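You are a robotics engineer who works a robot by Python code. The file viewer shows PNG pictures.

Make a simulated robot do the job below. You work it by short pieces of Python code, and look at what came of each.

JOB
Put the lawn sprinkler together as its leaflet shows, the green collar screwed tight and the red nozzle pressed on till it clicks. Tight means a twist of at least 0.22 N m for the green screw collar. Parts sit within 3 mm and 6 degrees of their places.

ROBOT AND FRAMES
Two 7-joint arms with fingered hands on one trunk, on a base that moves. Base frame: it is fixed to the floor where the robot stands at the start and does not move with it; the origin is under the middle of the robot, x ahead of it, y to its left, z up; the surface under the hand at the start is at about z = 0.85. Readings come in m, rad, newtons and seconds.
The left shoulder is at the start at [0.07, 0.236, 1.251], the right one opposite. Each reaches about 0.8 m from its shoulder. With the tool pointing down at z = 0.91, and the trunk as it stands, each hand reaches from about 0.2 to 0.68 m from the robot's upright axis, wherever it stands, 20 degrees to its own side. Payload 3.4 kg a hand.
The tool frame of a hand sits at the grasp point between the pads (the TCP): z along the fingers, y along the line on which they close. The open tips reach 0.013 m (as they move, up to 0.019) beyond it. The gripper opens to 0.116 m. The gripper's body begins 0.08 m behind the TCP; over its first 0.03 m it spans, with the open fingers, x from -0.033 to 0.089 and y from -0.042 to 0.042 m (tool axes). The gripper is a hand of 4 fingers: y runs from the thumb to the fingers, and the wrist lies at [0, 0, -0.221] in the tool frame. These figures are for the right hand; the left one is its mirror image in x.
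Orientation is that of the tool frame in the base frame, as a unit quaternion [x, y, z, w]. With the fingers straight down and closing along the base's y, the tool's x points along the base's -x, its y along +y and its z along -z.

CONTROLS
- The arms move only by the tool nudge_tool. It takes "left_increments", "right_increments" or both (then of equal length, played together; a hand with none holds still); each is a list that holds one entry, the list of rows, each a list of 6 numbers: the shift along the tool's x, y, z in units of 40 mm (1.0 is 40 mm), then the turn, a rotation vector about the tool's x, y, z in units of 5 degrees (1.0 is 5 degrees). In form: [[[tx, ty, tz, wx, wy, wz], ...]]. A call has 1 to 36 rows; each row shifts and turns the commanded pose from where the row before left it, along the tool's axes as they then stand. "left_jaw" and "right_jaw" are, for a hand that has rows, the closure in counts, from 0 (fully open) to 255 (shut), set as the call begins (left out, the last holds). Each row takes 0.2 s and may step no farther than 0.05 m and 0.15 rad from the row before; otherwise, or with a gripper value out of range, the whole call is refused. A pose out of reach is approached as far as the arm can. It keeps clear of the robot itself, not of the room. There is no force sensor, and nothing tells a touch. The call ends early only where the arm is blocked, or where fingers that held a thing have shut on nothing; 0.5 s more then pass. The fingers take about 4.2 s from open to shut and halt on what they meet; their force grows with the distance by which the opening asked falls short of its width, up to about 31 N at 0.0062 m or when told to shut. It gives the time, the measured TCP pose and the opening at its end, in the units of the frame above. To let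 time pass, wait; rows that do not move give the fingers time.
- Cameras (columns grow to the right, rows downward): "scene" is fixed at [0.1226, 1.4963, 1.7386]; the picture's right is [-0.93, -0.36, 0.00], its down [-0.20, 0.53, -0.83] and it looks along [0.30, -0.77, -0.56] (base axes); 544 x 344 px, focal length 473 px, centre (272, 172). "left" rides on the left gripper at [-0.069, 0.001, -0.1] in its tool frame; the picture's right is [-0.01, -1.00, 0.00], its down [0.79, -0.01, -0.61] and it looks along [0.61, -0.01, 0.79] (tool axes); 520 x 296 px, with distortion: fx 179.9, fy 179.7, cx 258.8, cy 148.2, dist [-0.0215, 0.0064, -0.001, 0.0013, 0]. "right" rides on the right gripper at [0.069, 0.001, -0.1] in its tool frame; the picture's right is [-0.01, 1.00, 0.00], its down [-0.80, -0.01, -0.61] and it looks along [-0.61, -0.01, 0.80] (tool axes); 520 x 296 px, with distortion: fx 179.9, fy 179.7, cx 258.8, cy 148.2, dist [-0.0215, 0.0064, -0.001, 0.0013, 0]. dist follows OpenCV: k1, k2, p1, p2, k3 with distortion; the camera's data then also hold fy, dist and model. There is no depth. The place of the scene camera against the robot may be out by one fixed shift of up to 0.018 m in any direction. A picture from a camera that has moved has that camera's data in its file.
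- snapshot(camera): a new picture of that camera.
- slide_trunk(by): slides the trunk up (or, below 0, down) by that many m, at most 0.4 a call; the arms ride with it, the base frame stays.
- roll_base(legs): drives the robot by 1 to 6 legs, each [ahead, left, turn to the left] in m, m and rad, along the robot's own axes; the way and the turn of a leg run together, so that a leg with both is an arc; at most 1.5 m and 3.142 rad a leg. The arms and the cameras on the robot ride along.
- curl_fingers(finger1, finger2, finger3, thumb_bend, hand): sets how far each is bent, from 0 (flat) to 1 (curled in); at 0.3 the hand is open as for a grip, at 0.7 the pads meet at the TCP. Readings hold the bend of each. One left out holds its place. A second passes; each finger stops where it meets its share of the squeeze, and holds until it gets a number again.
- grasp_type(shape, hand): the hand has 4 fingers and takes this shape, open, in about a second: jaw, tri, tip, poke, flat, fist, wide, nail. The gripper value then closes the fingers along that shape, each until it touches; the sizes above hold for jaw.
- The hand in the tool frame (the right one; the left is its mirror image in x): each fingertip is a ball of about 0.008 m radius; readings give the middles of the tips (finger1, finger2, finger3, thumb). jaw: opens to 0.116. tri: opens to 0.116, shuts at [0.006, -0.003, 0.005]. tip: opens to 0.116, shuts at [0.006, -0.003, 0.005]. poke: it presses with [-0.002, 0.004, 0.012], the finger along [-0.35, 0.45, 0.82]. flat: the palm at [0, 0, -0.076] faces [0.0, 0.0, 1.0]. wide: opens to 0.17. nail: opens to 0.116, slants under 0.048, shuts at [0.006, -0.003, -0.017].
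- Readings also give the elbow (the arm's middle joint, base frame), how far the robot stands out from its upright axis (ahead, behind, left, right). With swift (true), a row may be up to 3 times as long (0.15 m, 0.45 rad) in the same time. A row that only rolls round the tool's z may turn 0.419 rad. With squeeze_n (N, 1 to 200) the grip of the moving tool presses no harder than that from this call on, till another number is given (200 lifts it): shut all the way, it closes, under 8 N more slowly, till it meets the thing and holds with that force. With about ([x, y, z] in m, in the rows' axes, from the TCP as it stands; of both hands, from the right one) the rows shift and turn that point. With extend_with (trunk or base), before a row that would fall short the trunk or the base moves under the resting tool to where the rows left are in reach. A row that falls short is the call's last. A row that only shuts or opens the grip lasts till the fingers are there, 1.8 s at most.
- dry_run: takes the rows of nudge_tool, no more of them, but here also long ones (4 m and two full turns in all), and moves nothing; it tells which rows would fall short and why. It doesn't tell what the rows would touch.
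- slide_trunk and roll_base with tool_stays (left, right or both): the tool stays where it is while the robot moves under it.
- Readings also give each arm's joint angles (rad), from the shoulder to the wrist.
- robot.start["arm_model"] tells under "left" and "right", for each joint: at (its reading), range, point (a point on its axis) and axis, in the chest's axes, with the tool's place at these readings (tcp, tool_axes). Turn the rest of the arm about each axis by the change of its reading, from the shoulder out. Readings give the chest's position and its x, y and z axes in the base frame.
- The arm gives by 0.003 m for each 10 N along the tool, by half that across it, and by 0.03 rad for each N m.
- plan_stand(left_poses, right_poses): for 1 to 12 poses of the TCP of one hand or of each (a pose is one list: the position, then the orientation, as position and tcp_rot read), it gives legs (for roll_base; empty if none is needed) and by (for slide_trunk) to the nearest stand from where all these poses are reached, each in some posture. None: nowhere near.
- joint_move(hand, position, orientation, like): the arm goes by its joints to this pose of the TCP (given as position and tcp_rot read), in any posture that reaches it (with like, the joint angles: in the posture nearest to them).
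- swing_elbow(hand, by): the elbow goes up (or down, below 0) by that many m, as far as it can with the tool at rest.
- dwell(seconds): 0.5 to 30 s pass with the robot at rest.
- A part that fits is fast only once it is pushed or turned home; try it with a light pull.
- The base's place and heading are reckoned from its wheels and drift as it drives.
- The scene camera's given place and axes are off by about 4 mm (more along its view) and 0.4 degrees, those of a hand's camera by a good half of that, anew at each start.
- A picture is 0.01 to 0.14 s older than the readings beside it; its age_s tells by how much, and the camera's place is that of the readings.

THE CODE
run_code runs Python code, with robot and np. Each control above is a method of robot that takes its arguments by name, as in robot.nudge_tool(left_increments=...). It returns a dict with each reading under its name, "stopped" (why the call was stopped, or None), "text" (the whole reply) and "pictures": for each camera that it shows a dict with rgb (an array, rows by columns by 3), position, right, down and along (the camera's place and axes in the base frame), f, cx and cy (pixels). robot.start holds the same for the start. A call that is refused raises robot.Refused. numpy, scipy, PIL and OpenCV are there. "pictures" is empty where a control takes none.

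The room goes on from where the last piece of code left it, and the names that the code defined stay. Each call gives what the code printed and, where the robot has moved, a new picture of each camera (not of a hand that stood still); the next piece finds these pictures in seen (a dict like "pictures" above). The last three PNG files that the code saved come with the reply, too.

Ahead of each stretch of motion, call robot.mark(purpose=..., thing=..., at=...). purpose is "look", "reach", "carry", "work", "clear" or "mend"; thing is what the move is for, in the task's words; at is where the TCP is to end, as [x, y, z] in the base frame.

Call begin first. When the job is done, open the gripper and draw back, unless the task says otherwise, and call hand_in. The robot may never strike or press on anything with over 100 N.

Request:
begin()

```text
The code runs in /workdir/runs/start0.
clock: 0.0
left_position: [0.3838, 0.3986, 1.1724]
left_tcp_rot: [-0.001, 1.0, -0.001, 0.0]
left_width: 0.1156
left_shape: jaw
left_bend: [0.3, 0.3, 0.3, 0.3]
left_fingertips: [[-0.0185, 0.0664, 0.0055], [0.0194, 0.0654, 0.0053], [0.0188, -0.0662, 0.0056], [-0.0193, -0.0658, 0.0046]]
left_joint angles: [-0.023, 1.861, 0.312, 1.923, -1.197, 1.73, -1.138]
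left_elbow: [0.0975, 0.4944, 1.3342]
right_position: [0.4445, 0.0548, 1.1952]
right_tcp_rot: [-0.001, 1.0, 0.0, 0.001]
right_width: 0.1159
right_shape: jaw
right_bend: [0.3, 0.3, 0.3, 0.3]
right_fingertips: [[0.0194, 0.066, 0.0052], [-0.0197, 0.0664, 0.0047], [-0.0189, -0.0665, 0.0043], [0.0188, -0.0663, 0.0048]]
right_joint angles: [1.695, -0.007, -1.173, 1.269, 1.573, -1.984, -0.269]
right_elbow: [0.3402, -0.2088, 1.2943]
trunk travel left (down, up): [-0.757, 0.183]
robot x, y, heading: [0.0001, 0.0009, -0.007]
stands out: [0.488, 0.263, 0.568, 0.295]
chest position: [0.0026, 0.0025, 1.2498]
chest axes: [[1.0, 0.0, -0.0025], [0.0, 1.0, -0.0017], [0.0025, 0.0017, 1.0]]
at 0 s; pictures: scene, right, left
```

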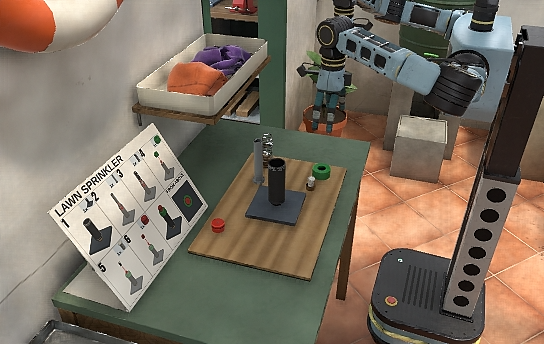

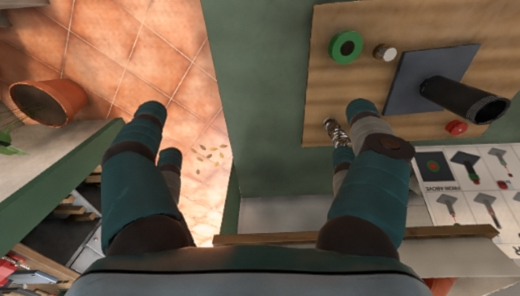

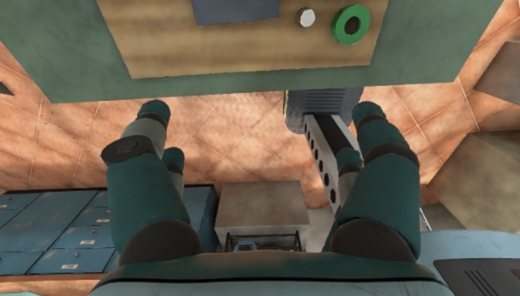

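```python
from PIL import Image
import cv2
print(robot.start.keys())
P=robot.start['pictures']
for k,v in P.items():
    print(k,{a:(b if a!='rgb' else b.shape) for a,b in v.items()})
def crop(img,box,s,name):
    im=Image.fromarray(img).crop(box)
    im=im.resize((int(im.width*s),int(im.height*s)),Image.LANCZOS); im.save(name)
crop(P['scene']['rgb'],(40,115,215,320),6,'a.png')
crop(P['scene']['rgb'],(185,120,355,290),6,'b.png')
crop(P['right']['rgb'],(290,0,520,250),5,'c.png')
print(robot.start['arm_model'])
```

```text
dict_keys(['stopped', 'text', 'clock', 'left_position', 'left_tcp_rot', 'left_width', 'left_shape', 'left_bend', 'left_fingertips', 'left_joint angles', 'left_elbow', 'right_position', 'right_tcp_rot', 'right_width', 'right_shape', 'right_bend', 'right_fingertips', 'right_joint angles', 'right_elbow', 'trunk travel left (down, up)', 'robot x, y, heading', 'stands out', 'chest position', 'chest axes', 'pictures', 'arm_model'])
scene {'position': array([0.1226, 1.4963, 1.7386]), 'right': array([-0.9327, -0.3606,  0.    ]), 'down': array([-0.203 ,  0.525 , -0.8265]), 'along': array([ 0.298 , -0.7709, -0.5629]), 'f': 472.6, 'cx': 272.0, 'cy': 172.0, 'age_s': 0.112, 'rgb': (344, 544, 3)}
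right {'position': array([0.3745, 0.0556, 1.2955]), 'right': array([1.06e-02, 1.00e+00, 6.00e-04]), 'down': array([ 0.7951, -0.0088,  0.6064]), 'along': array([ 0.6064, -0.0059, -0.7952]), 'f': 179.9, 'cx': 258.8, 'cy': 148.2, 'fy': 179.7, 'dist': array([-0.0215,  0.0064, -0.001 ,  0.0013,  0.    ]), 'model': 'radial', 'age_s': 0.032, 'rgb': (296, 520, 3)}
left {'position': array([0.454 , 0.3968, 1.2713]), 'right': array([ 9.1e-03, -1.0e+00,  9.0e-04]), 'down': array([-0.7953, -0.0067,  0.6062]), 'along': array([-0.6061, -0.0063, -0.7953]), 'f': 179.9, 'cx': 258.8, 'cy': 148.2, 'fy': 179.7, 'dist': array([-0.0215,  0.0064, -0.001 ,  0.0013,  0.    ]), 'model': 'radial', 'age_s': 0.025, 'rgb': (296, 520, 3)}
{'left': {'at': [-0.02217, 1.85982, 0.31329, 1.92388, -1.1966, 1.7291, -1.13813], 'range': [[-1.15192, 2.96706], [-0.40143, 2.56563], [-2.56563, 2.56563], [0.03491, 2.51327], [-2.86234, 2.86234], [-2.00713, 2.00713], [-3.00197, 3.00197]], 'point': [[0.0669, 0.167, 0.0005], [0.0669, 0.2339, 0.0007], [0.0674, 0.3125, 0.0242], [0.0959, 0.4934, 0.087], [0.1926, 0.4781, 0.113], [0.3775, 0.3926, 0.1461], [0.3777, 0.3928, 0.0911]], 'axis': [[0.0, -1.0, -0.0017], [0.9998, 0.0, -0.0197], [-0.0056, -0.958, -0.2866], [0.2901, 0.2727, -0.9173], [-0.896, 0.4141, -0.1603], [0.4189, 0.908, 0.0041], [-0.0041, -0.0026, 1.0]], 'slides': [False, False, False, False, False, False, False], 'tcp': [0.3784, 0.3932, -0.0754], 'tool_axes': [[-1.0, -0.0005, -0.0041], [-0.0005, 1.0, 0.0026], [0.0041, 0.0026, -1.0]]}, 'right': {'at': [1.69506, -0.00768, -1.17269, 1.26903, 1.57341, -1.98479, -0.26808], 'range': [[-1.15192, 2.96706], [-0.40143, 2.56563], [-2.56563, 2.56563], [0.03491, 2.51327], [-2.86234, 2.86234], [-2.00713, 2.00713], [-3.00197, 3.00197]], 'point': [[0.0669, -0.1713, 0.0], [0.0669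, -0.2382, -0.0002], [0.1483, -0.2376, 0.0102], [0.3366, -0.2098, 0.0454], [0.3877, -0.1318, 0.085], [0.4375, 0.0502, 0.1686], [0.4378, 0.0503, 0.1136]], 'axis': [[0.0, -1.0, -0.0017], [0.1263, 0.0017, -0.992], [0.992, 0.0075, 0.1263], [-0.1135, -0.3892, 0.9141], [0.2414, 0.8817, 0.4054], [0.9641, -0.2657, 0.0038], [0.0046, 0.0023, -1.0]], 'slides': [False, False, False, False, False, False, False], 'tcp': [0.4385, 0.0507, -0.0528], 'tool_axes': [[-1.0, 0.0009, -0.0046], [0.0009, 1.0, 0.0023], [0.0046, 0.0023, -1.0]]}}
at 0 s; pictures: a.png, b.png, c.png
```

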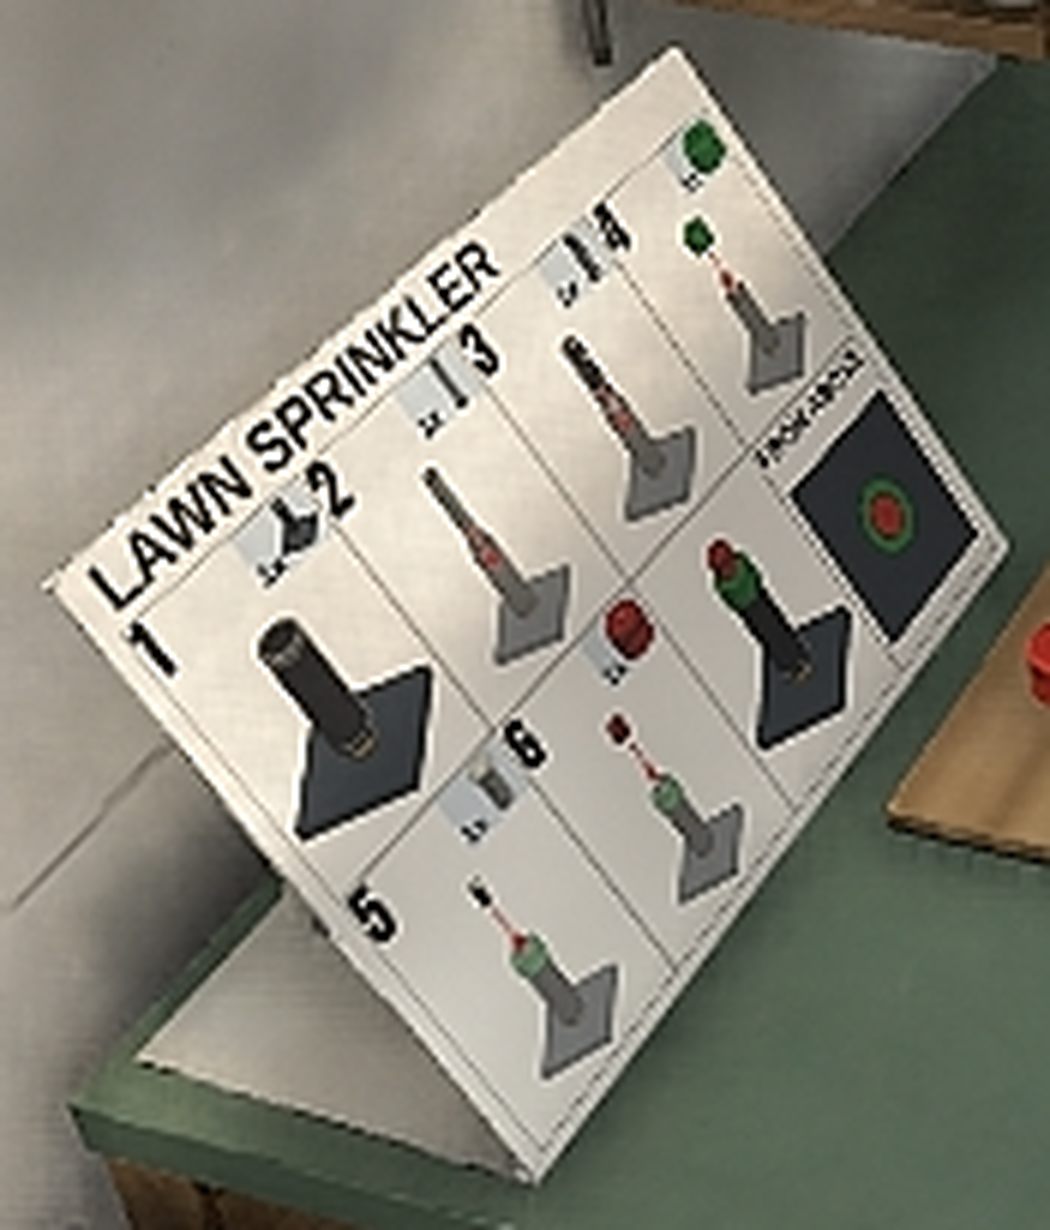

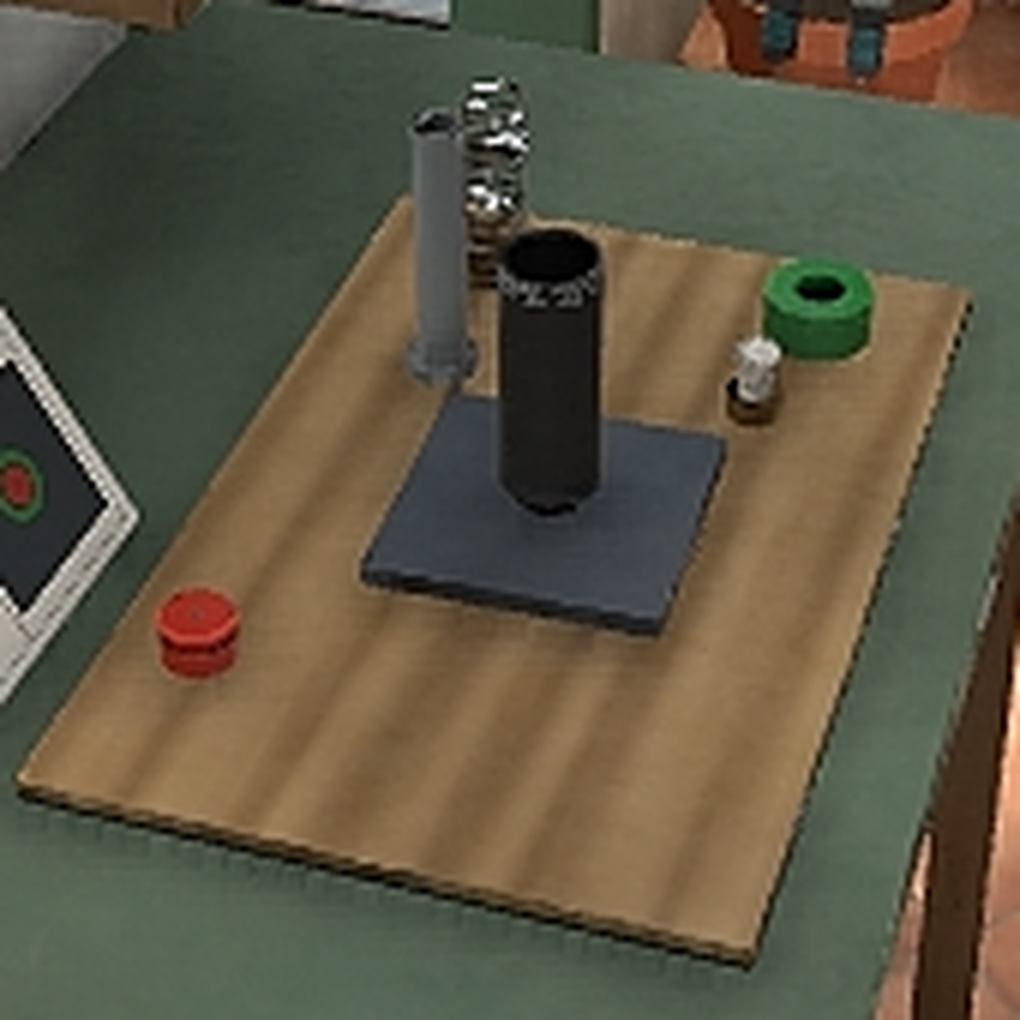

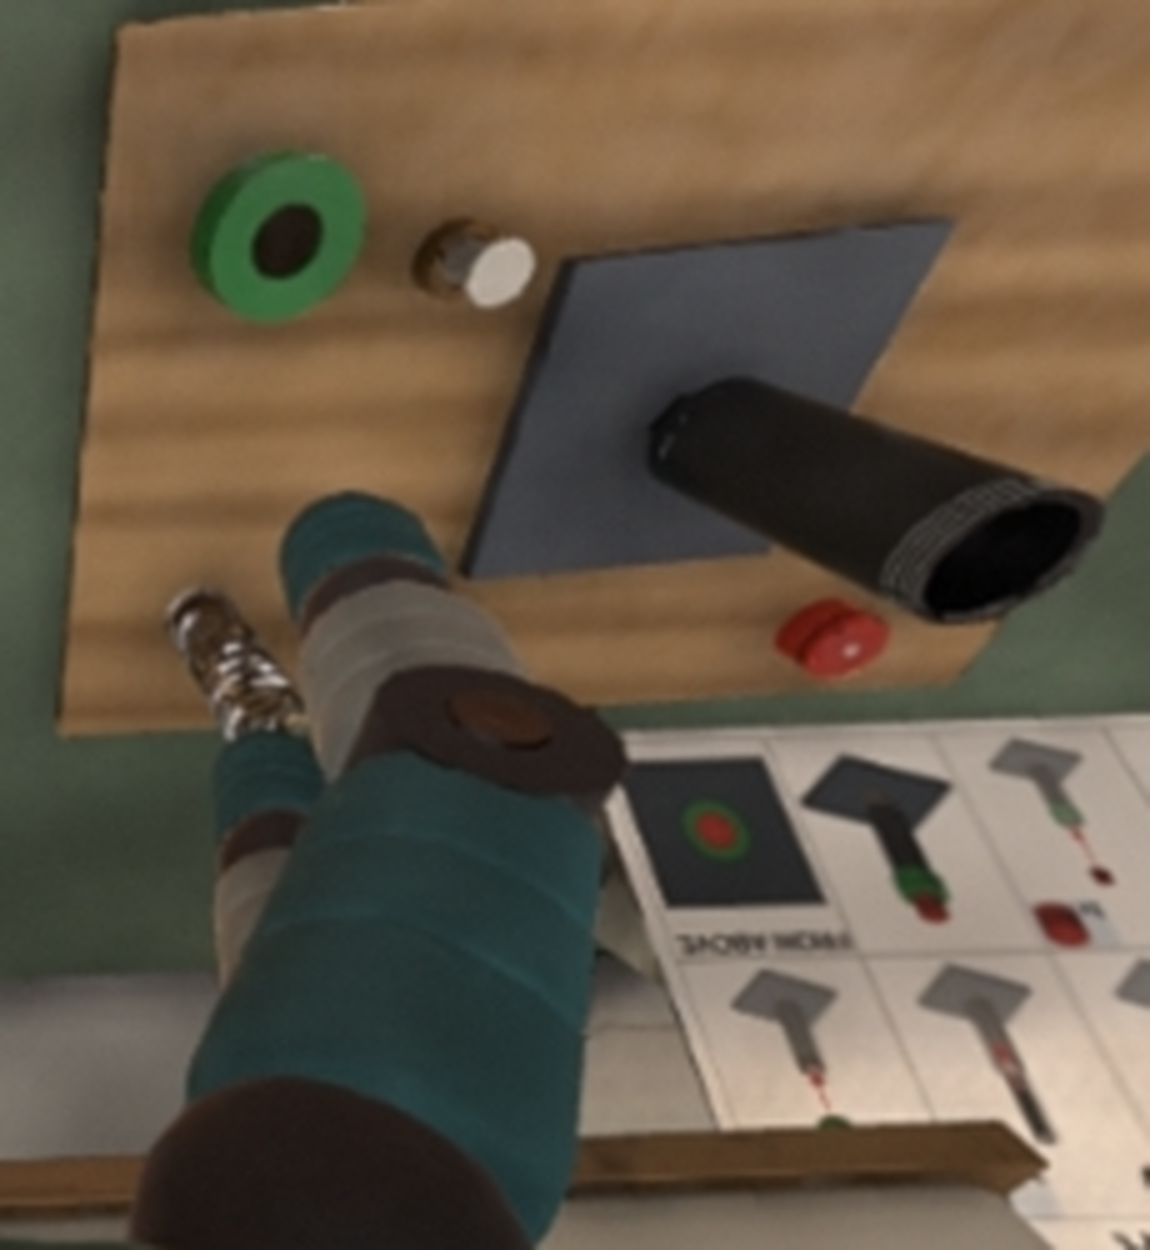

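```python
S=[robot.snapshot(camera='scene') for i in range(6)]
print(S[0].keys())
sc=np.mean([s['pictures']['scene']['rgb'].astype(float) for s in S],0)
print(np.std([s['pictures']['scene']['rgb'].astype(float) for s in S],0).mean(), S[-1].get('clock'))
sc8=sc.round().astype(np.uint8)
src=np.float32([[40+45/6,115+585/6],[40+678/6,115+45/6],[40+1010/6,115+545/6],[40+537/6,115+1185/6]])-0.5
dst=np.float32([[0,0],[1400,0],[1400,900],[0,900]])
H=cv2.getPerspectiveTransform(src,dst)
Image.fromarray(cv2.warpPerspective(sc8,H,(1400,900),flags=cv2.INTER_LANCZOS4)).save('a.png')
crop(sc8,(240,125,340,225),11,'b.png')
crop(P['left']['rgb'],(180,0,400,90),6,'c.png')
```

```text
dict_keys(['stopped', 'text', 'taken', 'pictures'])
0.6793474502747912 None
at 0 s; pictures: a.png, b.png, c.png
```

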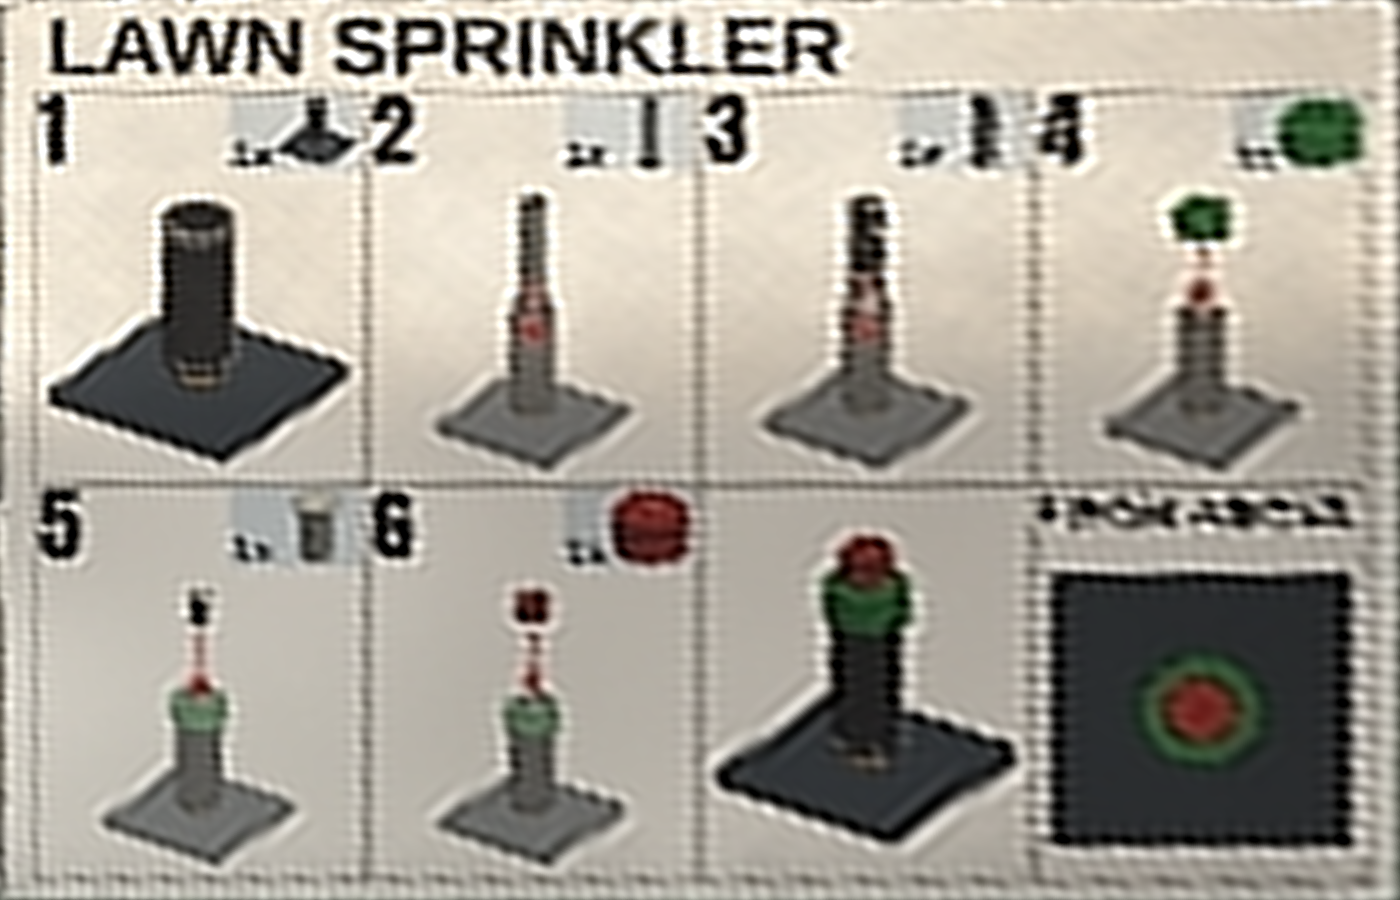

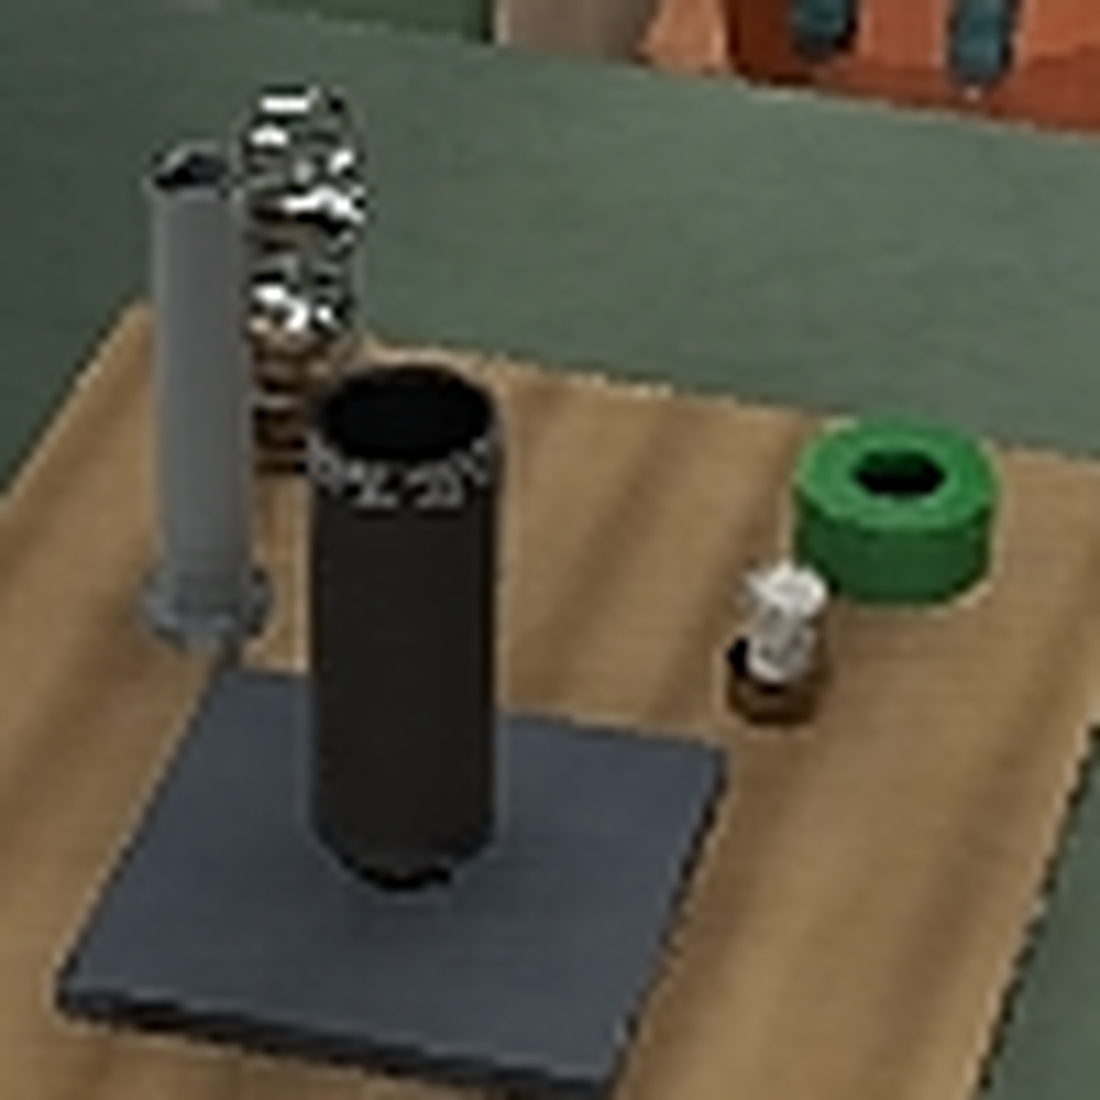

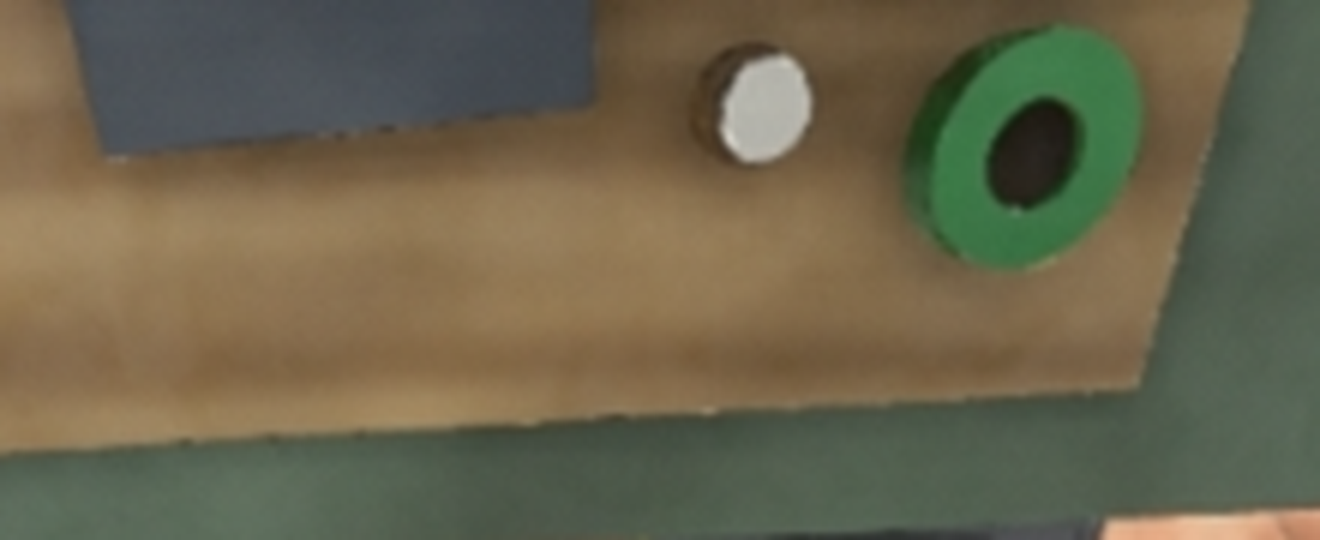

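```python
from scipy.spatial.transform import Rotation as Rot
from scipy.optimize import least_squares
def Kd(c):
    K=np.array([[c['f'],0,c['cx']],[0,c.get('fy',c['f']),c['cy']],[0,0,1.]])
    d=np.array(c.get('dist',np.zeros(5)),float)
    return K,d
def Rc(c): return np.array([c['right'],c['down'],c['along']]).T
def ray(c,uv):
    K,d=Kd(c)
    p=cv2.undistortPoints(np.array([[uv]],float),K,d)[0,0]
    v=Rc(c)@np.array([p[0],p[1],1.]); return np.array(c['position']),v/np.linalg.norm(v)
def proj(c,X):
    K,d=Kd(c); X=np.atleast_2d(X)
    Xc=(X-np.array(c['position']))@Rc(c)
    return cv2.projectPoints(Xc.astype(float),np.zeros(3),np.zeros(3),K,d)[0][:,0]
def onz(c,uv,z):
    o,v=ray(c,uv); return o+v*(z-o[2])/v[2]
def tri(obs):
    A=np.zeros((3,3));b=np.zeros(3)
    for c,uv in obs:
        o,v=ray(c,uv);M=np.eye(3)-np.outer(v,v);A+=M;b+=M@o
    X=np.linalg.solve(A,b)
    return X,[np.round(proj(c,X)[0]-uv,1) for c,uv in obs]
np.set_printoptions(precision=4,suppress=True,linewidth=160)
s=lambda x,y:(P['scene'],(240+x/11,125+y/11))
s6=lambda x,y:(P['scene'],(185+x/6,120+y/6))
r=lambda x,y:(P['right'],(290+x/5,y/5))
l=lambda x,y:(P['left'],(180+x/6,y/6))
pts={'collar':[s(897,472),r(287,240),l(1035,152)],
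'filter':[s(787,585),r(500,272),l(766,107)],
'bodytop':[s(405,412),r(1005,558)],
'nozzle':[s6(198,613),r(848,648)],
'pl1':[s(727,745),r(578,262),l(595,103)],
'pl2':[s6(660,620),r(955,218),l(105,160)],
'pl3':[s(225,665),r(474,576)],
'pl4':[s6(361,570),r(768,550)],
'b1':[s6(970,288),r(120,28),l(1140,387)],
'b2':[s6(402,197),r(62,735)],
'b3':[s6(18,778),r(955,682)],
}
for k,o in pts.items():
    print(k,tri(o))
    if len(o)==3: print('   hands only',tri(o[1:]))
```

```text
collar (array([0.4359, 0.2331, 0.8802]), [array([ 0.2, -1.2]), array([-1.8,  0.5]), array([-3.5,  0.7])])
   hands only (array([0.4355, 0.2318, 0.8902]), [array([-0.5,  1.1]), array([-0.6,  1.3])])
filter (array([0.4456, 0.3177, 0.8915]), [array([-0.1, -1.1]), array([-2.1,  0.1]), array([-3.1,  1.1])])
   hands only (array([0.4455, 0.3152, 0.9013]), [array([-0.6,  1. ]), array([-0.4,  1.3])])
bodytop (array([0.5127, 0.4536, 1.0141]), [array([-0.5, -0.3]), array([ 0.2, -1. ])])
nozzle (array([0.6327, 0.6027, 0.8773]), [array([-0.7, -0.6]), array([ 0.1, -1. ])])
pl1 (array([0.4463, 0.365 , 0.8672]), [array([ 0.2, -1.1]), array([-2.4,  0.2]), array([-3.1,  0.5])])
   hands only (array([0.4457, 0.3609, 0.8792]), [array([-0.6,  0.9]), array([-0.3,  1.2])])
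pl2 (array([0.4313, 0.5158, 0.8664]), [array([ 0.2, -0.7]), array([-2.6,  0.1]), array([-2.1,  0.3])])
   hands only (array([0.4311, 0.509 , 0.8771]), [array([-0.7,  0.7]), array([-0.1,  0.8])])
pl3 (array([0.5927, 0.3855, 0.8677]), [array([-0.5, -0.3]), array([ 0.1, -0.8])])
pl4 (array([0.5795, 0.5349, 0.8665]), [array([-0.6, -0.4]), array([ 0.1, -0.9])])
b1 (array([0.366 , 0.1603, 0.8516]), [array([ 0.5, -1.2]), array([-1.5,  0.6]), array([-3. , -0.3])])
   hands only (array([0.3666, 0.1601, 0.8626]), [array([-0.3,  0.8]), array([-0.3,  0.6])])
b2 (array([0.7077, 0.1874, 0.8489]), [array([-0.7, -0.6]), array([ 0.1, -1.1])])
b3 (array([0.6703, 0.7105, 0.8556]), [array([-0.9, -0.7]), array([ 0.1, -1.1])])
at 0 s; pictures: none, as the robot has not moved
```

```python
sc_=P['scene']
print('riser base',onz(*s(207,603),0.862),'spring base',onz(*s(303,450),0.857))
def height(c,uv,xy):
    o,v=ray(c,uv); t=((np.array(xy)-o[:2])@v[:2])/(v[:2]@v[:2]); return o+t*v
print('riser top',height(*s(195,170),onz(*s(207,603),0.862)[:2]))
print('spring base r',onz(*r(205,622),0.857), tri([s(303,450),r(205,622)]))
print('spring top',height(*s(300,112),onz(*r(205,622),0.857)[:2]))
print('shelf corner',tri([(sc_,(216,119)),(P['right'],(499,233))]), tri([(sc_,(270,58)),(P['right'],(210,246))]))
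print('leaflet',[onz(sc_,uv,0.852) for uv in [(208,206),(129.5,312)]])
print('table edge',[onz(sc_,uv,0.85) for uv in [(370,143),(316,343)]],[onz(P['left'],uv,0.85) for uv in [(50,103),(455,82)]])
print('leg foot',onz(sc_,(341,298),0))
for z in (0.2,0.3): print('base',[onz(sc_,uv,z) for uv in [(372,295),(385,252),(400,318),(484,290)]])
print('box',[onz(P['left'],uv,0) for uv in [(220,182),(300,182),(0,195),(420,165)]])
AM=robot.start['arm_model']
def fk(hand,q,full=False):
    m=AM[hand]; R=np.eye(3); t=np.zeros(3); ps=[]
    for i in range(7):
        a=np.array(m['axis'][i]);a=a/np.linalg.norm(a);p=np.array(m['point'][i])
        ps.append(R@p+t)
        Ri=Rot.from_rotvec(a*(q[i]-m['at'][i])).as_matrix()
        t=R@(p-Ri@p)+t; R=R@Ri
    T=R@np.array(m['tcp'])+t; A=R@np.array(m['tool_axes']).T
    return (T,A,ps) if full else (T,A)
for h in AM:
    p=np.array(AM[h]['point']); print(np.linalg.norm(p[3]-p[1]),np.linalg.norm(p[5]-p[3]))
crop(sc8,(272,0,544,344),3.5,'a.png')
```

```text
riser base [0.6101 0.3527 0.862 ] spring base [0.6165 0.2603 0.857 ]
riser top [0.6111 0.3532 1.0086]
spring base r [0.6276 0.2546 0.857 ] (array([0.6231, 0.2544, 0.8552]), [array([-1.1, -0.8]), array([ 0.1, -1.7])])
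spring top [0.6202 0.2517 0.9709]
shelf corner (array([0.6847, 0.4759, 1.1339]), [array([-1.1, -1.8]), array([-0.7, -3.5])]) (array([ 0.7268, -0.0393,  1.127 ]), [array([-0.7, -3.1]), array([ 2.1, -6.3])])
leaflet [array([0.7063, 0.5215, 0.852 ]), array([0.6924, 0.9402, 0.852 ])]
table edge [array([ 0.3257, -0.0268,  0.85  ]), array([0.2646, 0.8628, 0.85  ])] [array([0.2707, 0.9204, 0.85  ]), array([ 0.33  , -0.0608,  0.85  ])]
leg foot [ 0.3617 -0.021   0.    ]
base [array([0.2172, 0.0911, 0.2   ]), array([ 0.2115, -0.1856,  0.2   ]), array([0.09 , 0.168, 0.2  ]), array([-0.2196, -0.1069,  0.2   ])]
base [array([0.211 , 0.1824, 0.3   ]), array([ 0.2058, -0.0763,  0.3   ]), array([0.0921, 0.2544, 0.3   ]), array([-0.1973, -0.0027,  0.3   ])]
box [array([-0.961 ,  0.7865,  0.    ]), array([-0.9538, -0.0454,  0.    ]), array([-1.2156,  3.331 ,  0.    ]), array([-0.7087, -1.1773,  0.    ])]
0.27500716354306115 0.30488032078177824
0.274998199994109 0.3048918660771389
at 0 s; pictures: a.png
```

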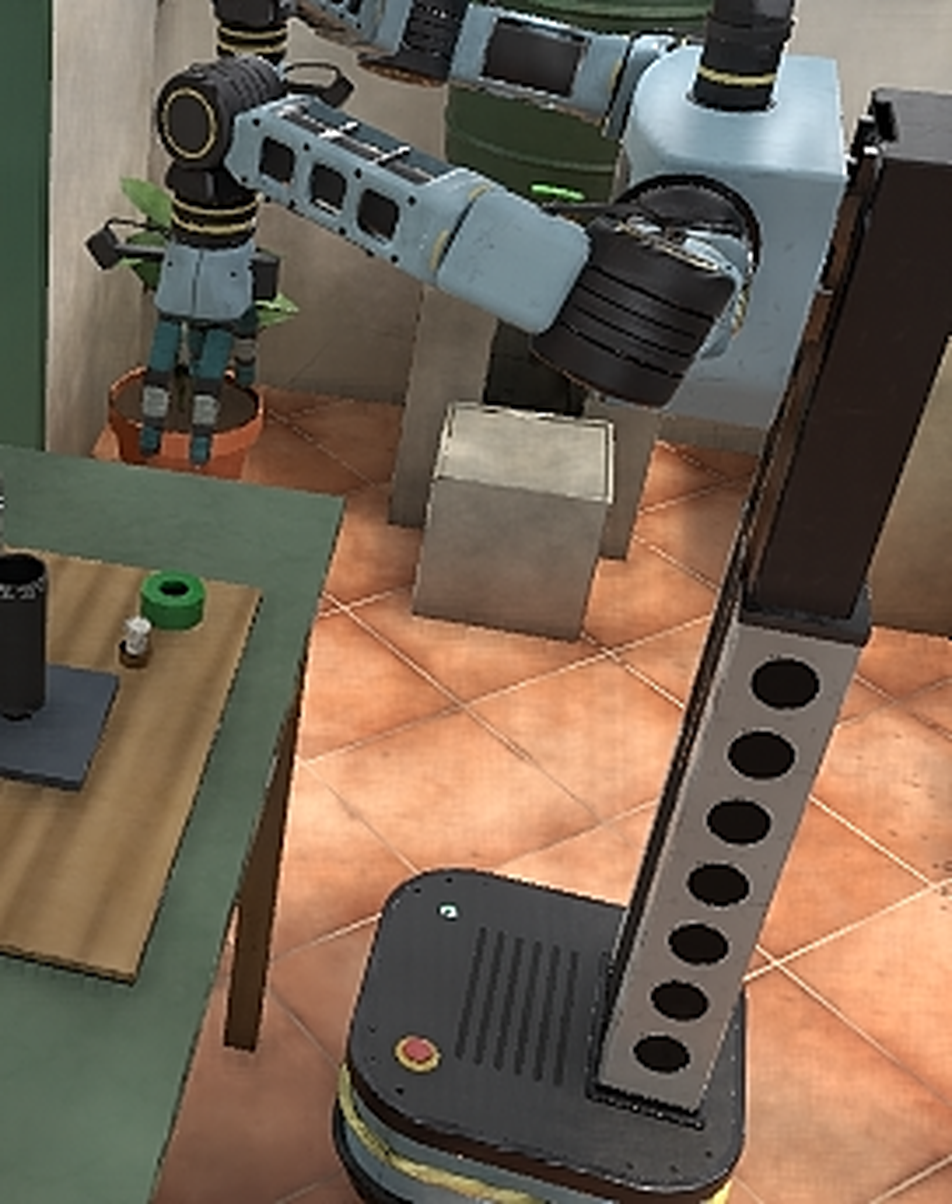

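```python
def down(yaw):  # tool pointing down, yaw (deg) about base z from the start pose
    return Rot.from_euler('z',yaw,degrees=True).as_matrix()@np.diag([-1.,1,-1])
def side(az,pitch=0):  # left hand, fingers along azimuth az, camera above; pitch>0 fingers point downward
    a=np.radians(az);p=np.radians(pitch)
    z=np.array([np.cos(a)*np.cos(p),np.sin(a)*np.cos(p),-np.sin(p)]); y=np.array([-np.sin(a),np.cos(a),0]); x=np.cross(y,z)
    return np.array([x,y,z]).T
def ik(hand,p,R,chest,q0=None,n=25):
    rg=np.array(AM[hand]['range']); out=[]; rng=np.random.default_rng(0)
    for i in range(n):
        qs=rng.uniform(rg[:,0],rg[:,1]) if q0 is None or i else np.array(q0)
        def f(q):
            T,A=fk(hand,q); return np.r_[(T+chest-p)*5,Rot.from_matrix(A@R.T).as_rotvec()]
        o=least_squares(f,qs,bounds=(rg[:,0],rg[:,1]),max_nfev=60)
        if o.cost<1e-7: out.append((np.min(np.minimum(o.x-rg[:,0],rg[:,1]-o.x)),o.x))
    out.sort(key=lambda a:-a[0]); return out
print(side(-60))
for cz in (1.25,1.33):
    ch=np.array([0.083,0.442,cz]); print(cz)
    for nm,h,p,R in [('riser','right',(0.615,0.35,1.0),down(0)),('riserup','right',(0.615,0.35,1.18),down(0)),('bodyup','right',(0.513,0.454,1.18),down(0)),('body','right',(0.513,0.454,1.01),down(0)),('spring','right',(0.625,0.255,0.965),down(0)),('collar','right',(0.436,0.233,0.875),down(0)),('nozzle','left',(0.633,0.603,0.875),down(180)),('nozzle0','left',(0.633,0.603,0.875),down(90)),('hold','left',(0.513,0.454,0.945),side(-60)),('hold2','left',(0.513,0.454,0.945),side(-40))]:
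        o=ik(h,np.array(p),R,ch,n=10); print(nm,len(o),o[0] if o else None)
crop(sc8,(120,20,290,140),7,'a.png')
crop(P['right']['rgb'],(190,190,520,296),4,'b.png')
```

```text
[[ 0.     0.866  0.5  ]
 [ 0.     0.5   -0.866]
 [-1.     0.    -0.   ]]
1.25
riser 1 (np.float64(0.11812977941233815), array([ 1.0938,  0.2746, -0.9405,  1.3388,  0.9835, -1.889 , -0.7518]))
riserup 1 (np.float64(0.06249367590770394), array([ 2.3968,  0.0765, -2.5031,  1.1881, -0.4762,  1.3722,  2.1335]))
bodyup 1 (np.float64(0.13196589171236184), array([ 1.9095,  0.2114, -1.5072,  1.4737, -1.2486,  1.7342,  2.87  ]))
body 0 None
spring 2 (np.float64(0.20865935079646314), array([ 1.0148,  0.4996, -0.9153,  1.3784, -2.1277,  1.7985,  2.2225]))
collar 1 (np.float64(0.005055939488877392), array([-0.0014,  0.3878, -0.2888,  2.1499,  0.4091, -2.0021, -1.0817]))
nozzle 1 (np.float64(0.29199208844882696), array([ 1.6488,  0.3435, -2.2736,  1.1743, -1.1892,  0.992 ,  2.2588]))
nozzle0 0 None
hold 4 (np.float64(0.6492210494398956), array([-0.1061,  0.5397, -0.5389,  1.8326,  2.2131, -0.4649, -0.2696]))
hold2 5 (np.float64(0.5556759440835668), array([ 0.9216,  0.7759, -1.979 ,  1.9576,  1.8523,  0.941 ,  0.6535]))
1.33
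riser 2 (np.float64(0.61843292815532), array([ 1.5794,  0.3284, -1.9472,  1.2656,  1.6974, -1.2207, -0.6579]))
riserup 1 (np.float64(0.0001248581175010699), array([ 2.3154,  0.0653, -2.5655,  1.3105, -0.4974,  1.1639,  2.1585]))
bodyup 2 (np.float64(0.14067921761572366), array([ 1.9672,  0.2217, -1.8001,  1.5834, -1.1808,  1.441 ,  2.8613]))
body 1 (np.float64(0.0008632961866181788), array([ 0.6567, -0.0258, -0.8187,  1.5549, -2.6447,  2.0063,  2.5059]))
spring 1 (np.float64(0.35368376371261756), array([ 0.8755,  0.4438, -0.898 ,  1.2692,  0.8858, -1.6534, -0.9902]))
collar 3 (np.float64(0.37387936456903414), array([ 0.1576,  0.7341, -0.6994,  1.9568, -2.4885,  1.5664,  2.3392]))
nozzle 1 (np.float64(5.4872696149121936e-05), array([ 1.5259,  0.1339, -2.5656,  0.9276, -0.851 ,  0.7971,  2.0829]))
nozzle0 0 None
hold 3 (np.float64(0.40400658022787184), array([-0.1064,  0.3586, -0.487 ,  1.4991, -0.8493,  0.6718,  2.598 ]))
hold2 3 (np.float64(0.7977892142457845), array([ 0.2054,  0.6447, -1.2353,  1.6265, -1.9707, -0.584 , -2.2042]))
at 0 s; pictures: a.png, b.png
```

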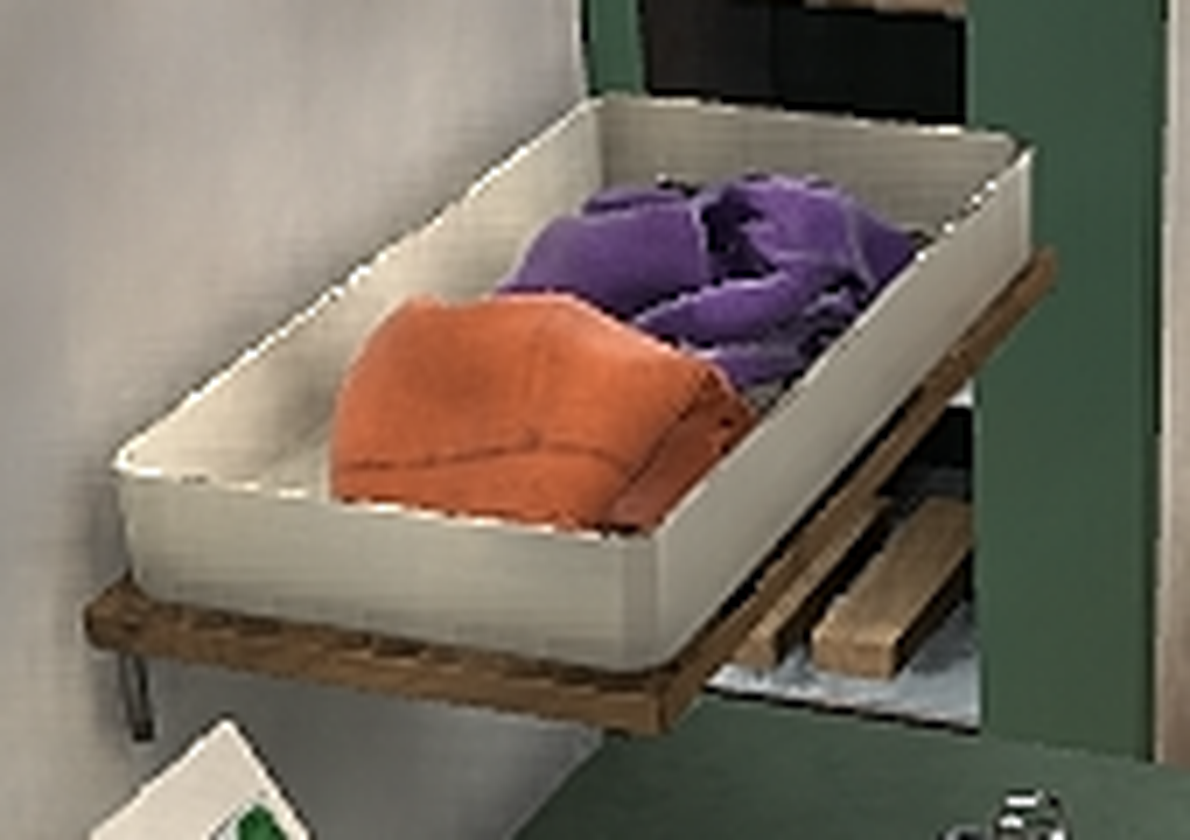

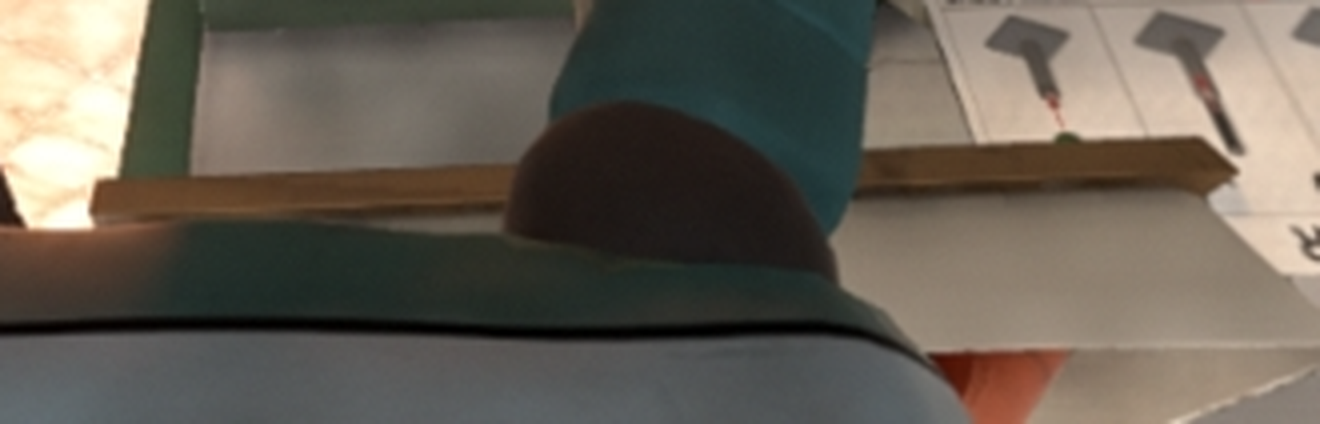

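```python
s7=lambda x,y:(sc_,(120+x/7,20+y/7)); r4=lambda x,y:(P['right'],(190+x/4,190+y/4))
print(tri([s7(665,697),r4(1240,172)]),tri([s7(665,732),r4(1201,139)]),tri([s7(1056,282),r4(96,181)]),tri([s7(1057,254),r4(90,208)]),sep='\n')
print(tri([s7(650,538),r4(1335,348)]))
# left fingertips in the scene picture (checks the scene camera's shift)
st=robot.start
Rl=Rot.from_quat(st['left_tcp_rot']).as_matrix()
tips=np.array(st['left_fingertips'])@Rl.T+st['left_position']
def overlay(c,box,sc,name,pts=(),curves=(),img=None,gamma=1):
    im=c['rgb'] if img is None else img
    if gamma!=1: im=(255*(im/255.)**gamma).astype(np.uint8)
    im=Image.fromarray(im).crop(box); im=np.array(im.resize((int(im.width*sc),int(im.height*sc)),Image.BICUBIC))
    f=lambda X:((proj(c,X)-box[:2])*sc)
    if len(pts):
        for u in f(np.array(pts)): cv2.drawMarker(im,tuple(int(a) for a in u),(255,255,0),cv2.MARKER_CROSS,12,1)
    for cu in curves:
        for u in f(cu): cv2.circle(im,tuple(int(a) for a in u),1,(0,255,255),-1)
    Image.fromarray(im).save(name)
def circ(p,r,n=48):
    a=np.linspace(0,2*np.pi,n,endpoint=False); return np.array(p)+np.c_[r*np.cos(a),r*np.sin(a),0*a]
overlay(sc_,(290,40,370,145),10,'a.png',tips,img=sc8)
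```

```text
(array([0.686 , 0.4792, 1.1334]), [array([-1. , -1.7]), array([-0.7, -3.4])])
(array([0.687 , 0.4796, 1.1177]), [array([-1. , -1.7]), array([-0.6, -3.1])])
(array([ 0.7208, -0.035 ,  1.1149]), [array([-0.5, -1.6]), array([ 0.9, -3.2])])
(array([ 0.7199, -0.0351,  1.1293]), [array([-0.3, -1.4]), array([ 0.9, -2.9])])
(array([0.6986, 0.4586, 1.1924]), [array([-1.1, -2.5]), array([-2.1, -5.8])])
at 0 s; pictures: a.png
```

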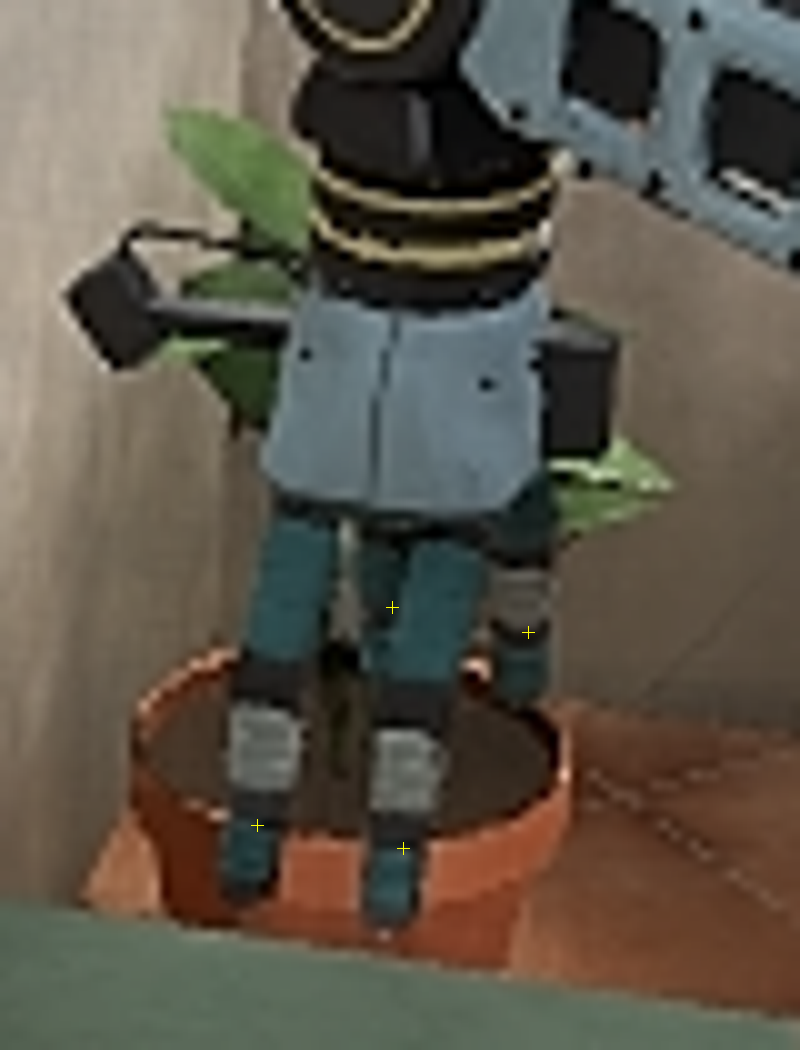

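```python
LOG=[]
def keep(res,tag,cams=('scene','left','right')):
    pics={}
    for c in cams:
        ss=[robot.snapshot(camera=c)['pictures'][c] for i in range(4)]
        d=dict(ss[-1]); d['rgb']=np.mean([a['rgb'].astype(float) for a in ss[1:]],0).round().astype(np.uint8); pics[c]=d
    global ST
    ST={k:v for k,v in res.items() if k!='pictures'}
    V[tag]=dict(st=ST,**pics); return V[tag]
V={'start':dict(st={k:v for k,v in robot.start.items() if k not in('pictures','arm_model')},scene=dict(P['scene'],rgb=sc8),left=P['left'],right=P['right'])}
robot.mark(purpose='reach',thing='grey riser tube',at=[0.525,0.495,1.195])
res=robot.roll_base(legs=[[0.08,0.44,0.0]])
print(res['text'])
v=keep(res,'stand')
crop(v['right']['rgb'],(100,0,440,296),4,'a.png')
```

```text
clock: 3.5
left_position: [0.4608, 0.8469, 1.1706]
left_tcp_rot: [-0.007, 1.0, -0.002, -0.001]
left_width: 0.1156
left_shape: jaw
left_bend: [0.3, 0.3, 0.3, 0.3]
left_fingertips: [[-0.0185, 0.0664, 0.0055], [0.0194, 0.0654, 0.0053], [0.0188, -0.0662, 0.0056], [-0.0193, -0.0658, 0.0046]]
left_joint angles: [-0.024, 1.862, 0.314, 1.92, -1.194, 1.728, -1.14]
left_elbow: [0.1721, 0.94, 1.3388]
right_position: [0.5242, 0.506, 1.1946]
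right_tcp_rot: [-0.006, 1.0, -0.002, -0.001]
right_width: 0.1159
right_shape: jaw
right_bend: [0.3, 0.3, 0.3, 0.3]
right_fingertips: [[0.0194, 0.066, 0.0052], [-0.0197, 0.0664, 0.0047], [-0.0189, -0.0665, 0.0043], [0.0188, -0.0663, 0.0048]]
right_joint angles: [1.696, -0.01, -1.173, 1.264, 1.574, -1.986, -0.271]
right_elbow: [0.4216, 0.2408, 1.2978]
trunk travel left (down, up): [-0.757, 0.183]
robot x, y, heading: [0.0785, 0.4455, 0.012]
stands out: [0.489, 0.263, 0.569, 0.294]
chest position: [0.0834, 0.4469, 1.2509]
chest axes: [[0.9999, 0.0128, -0.0026], [-0.0128, 0.9999, -0.0025], [0.0025, 0.0026, 1.0]]
at 3 s; pictures: scene, right, left, a.png
```

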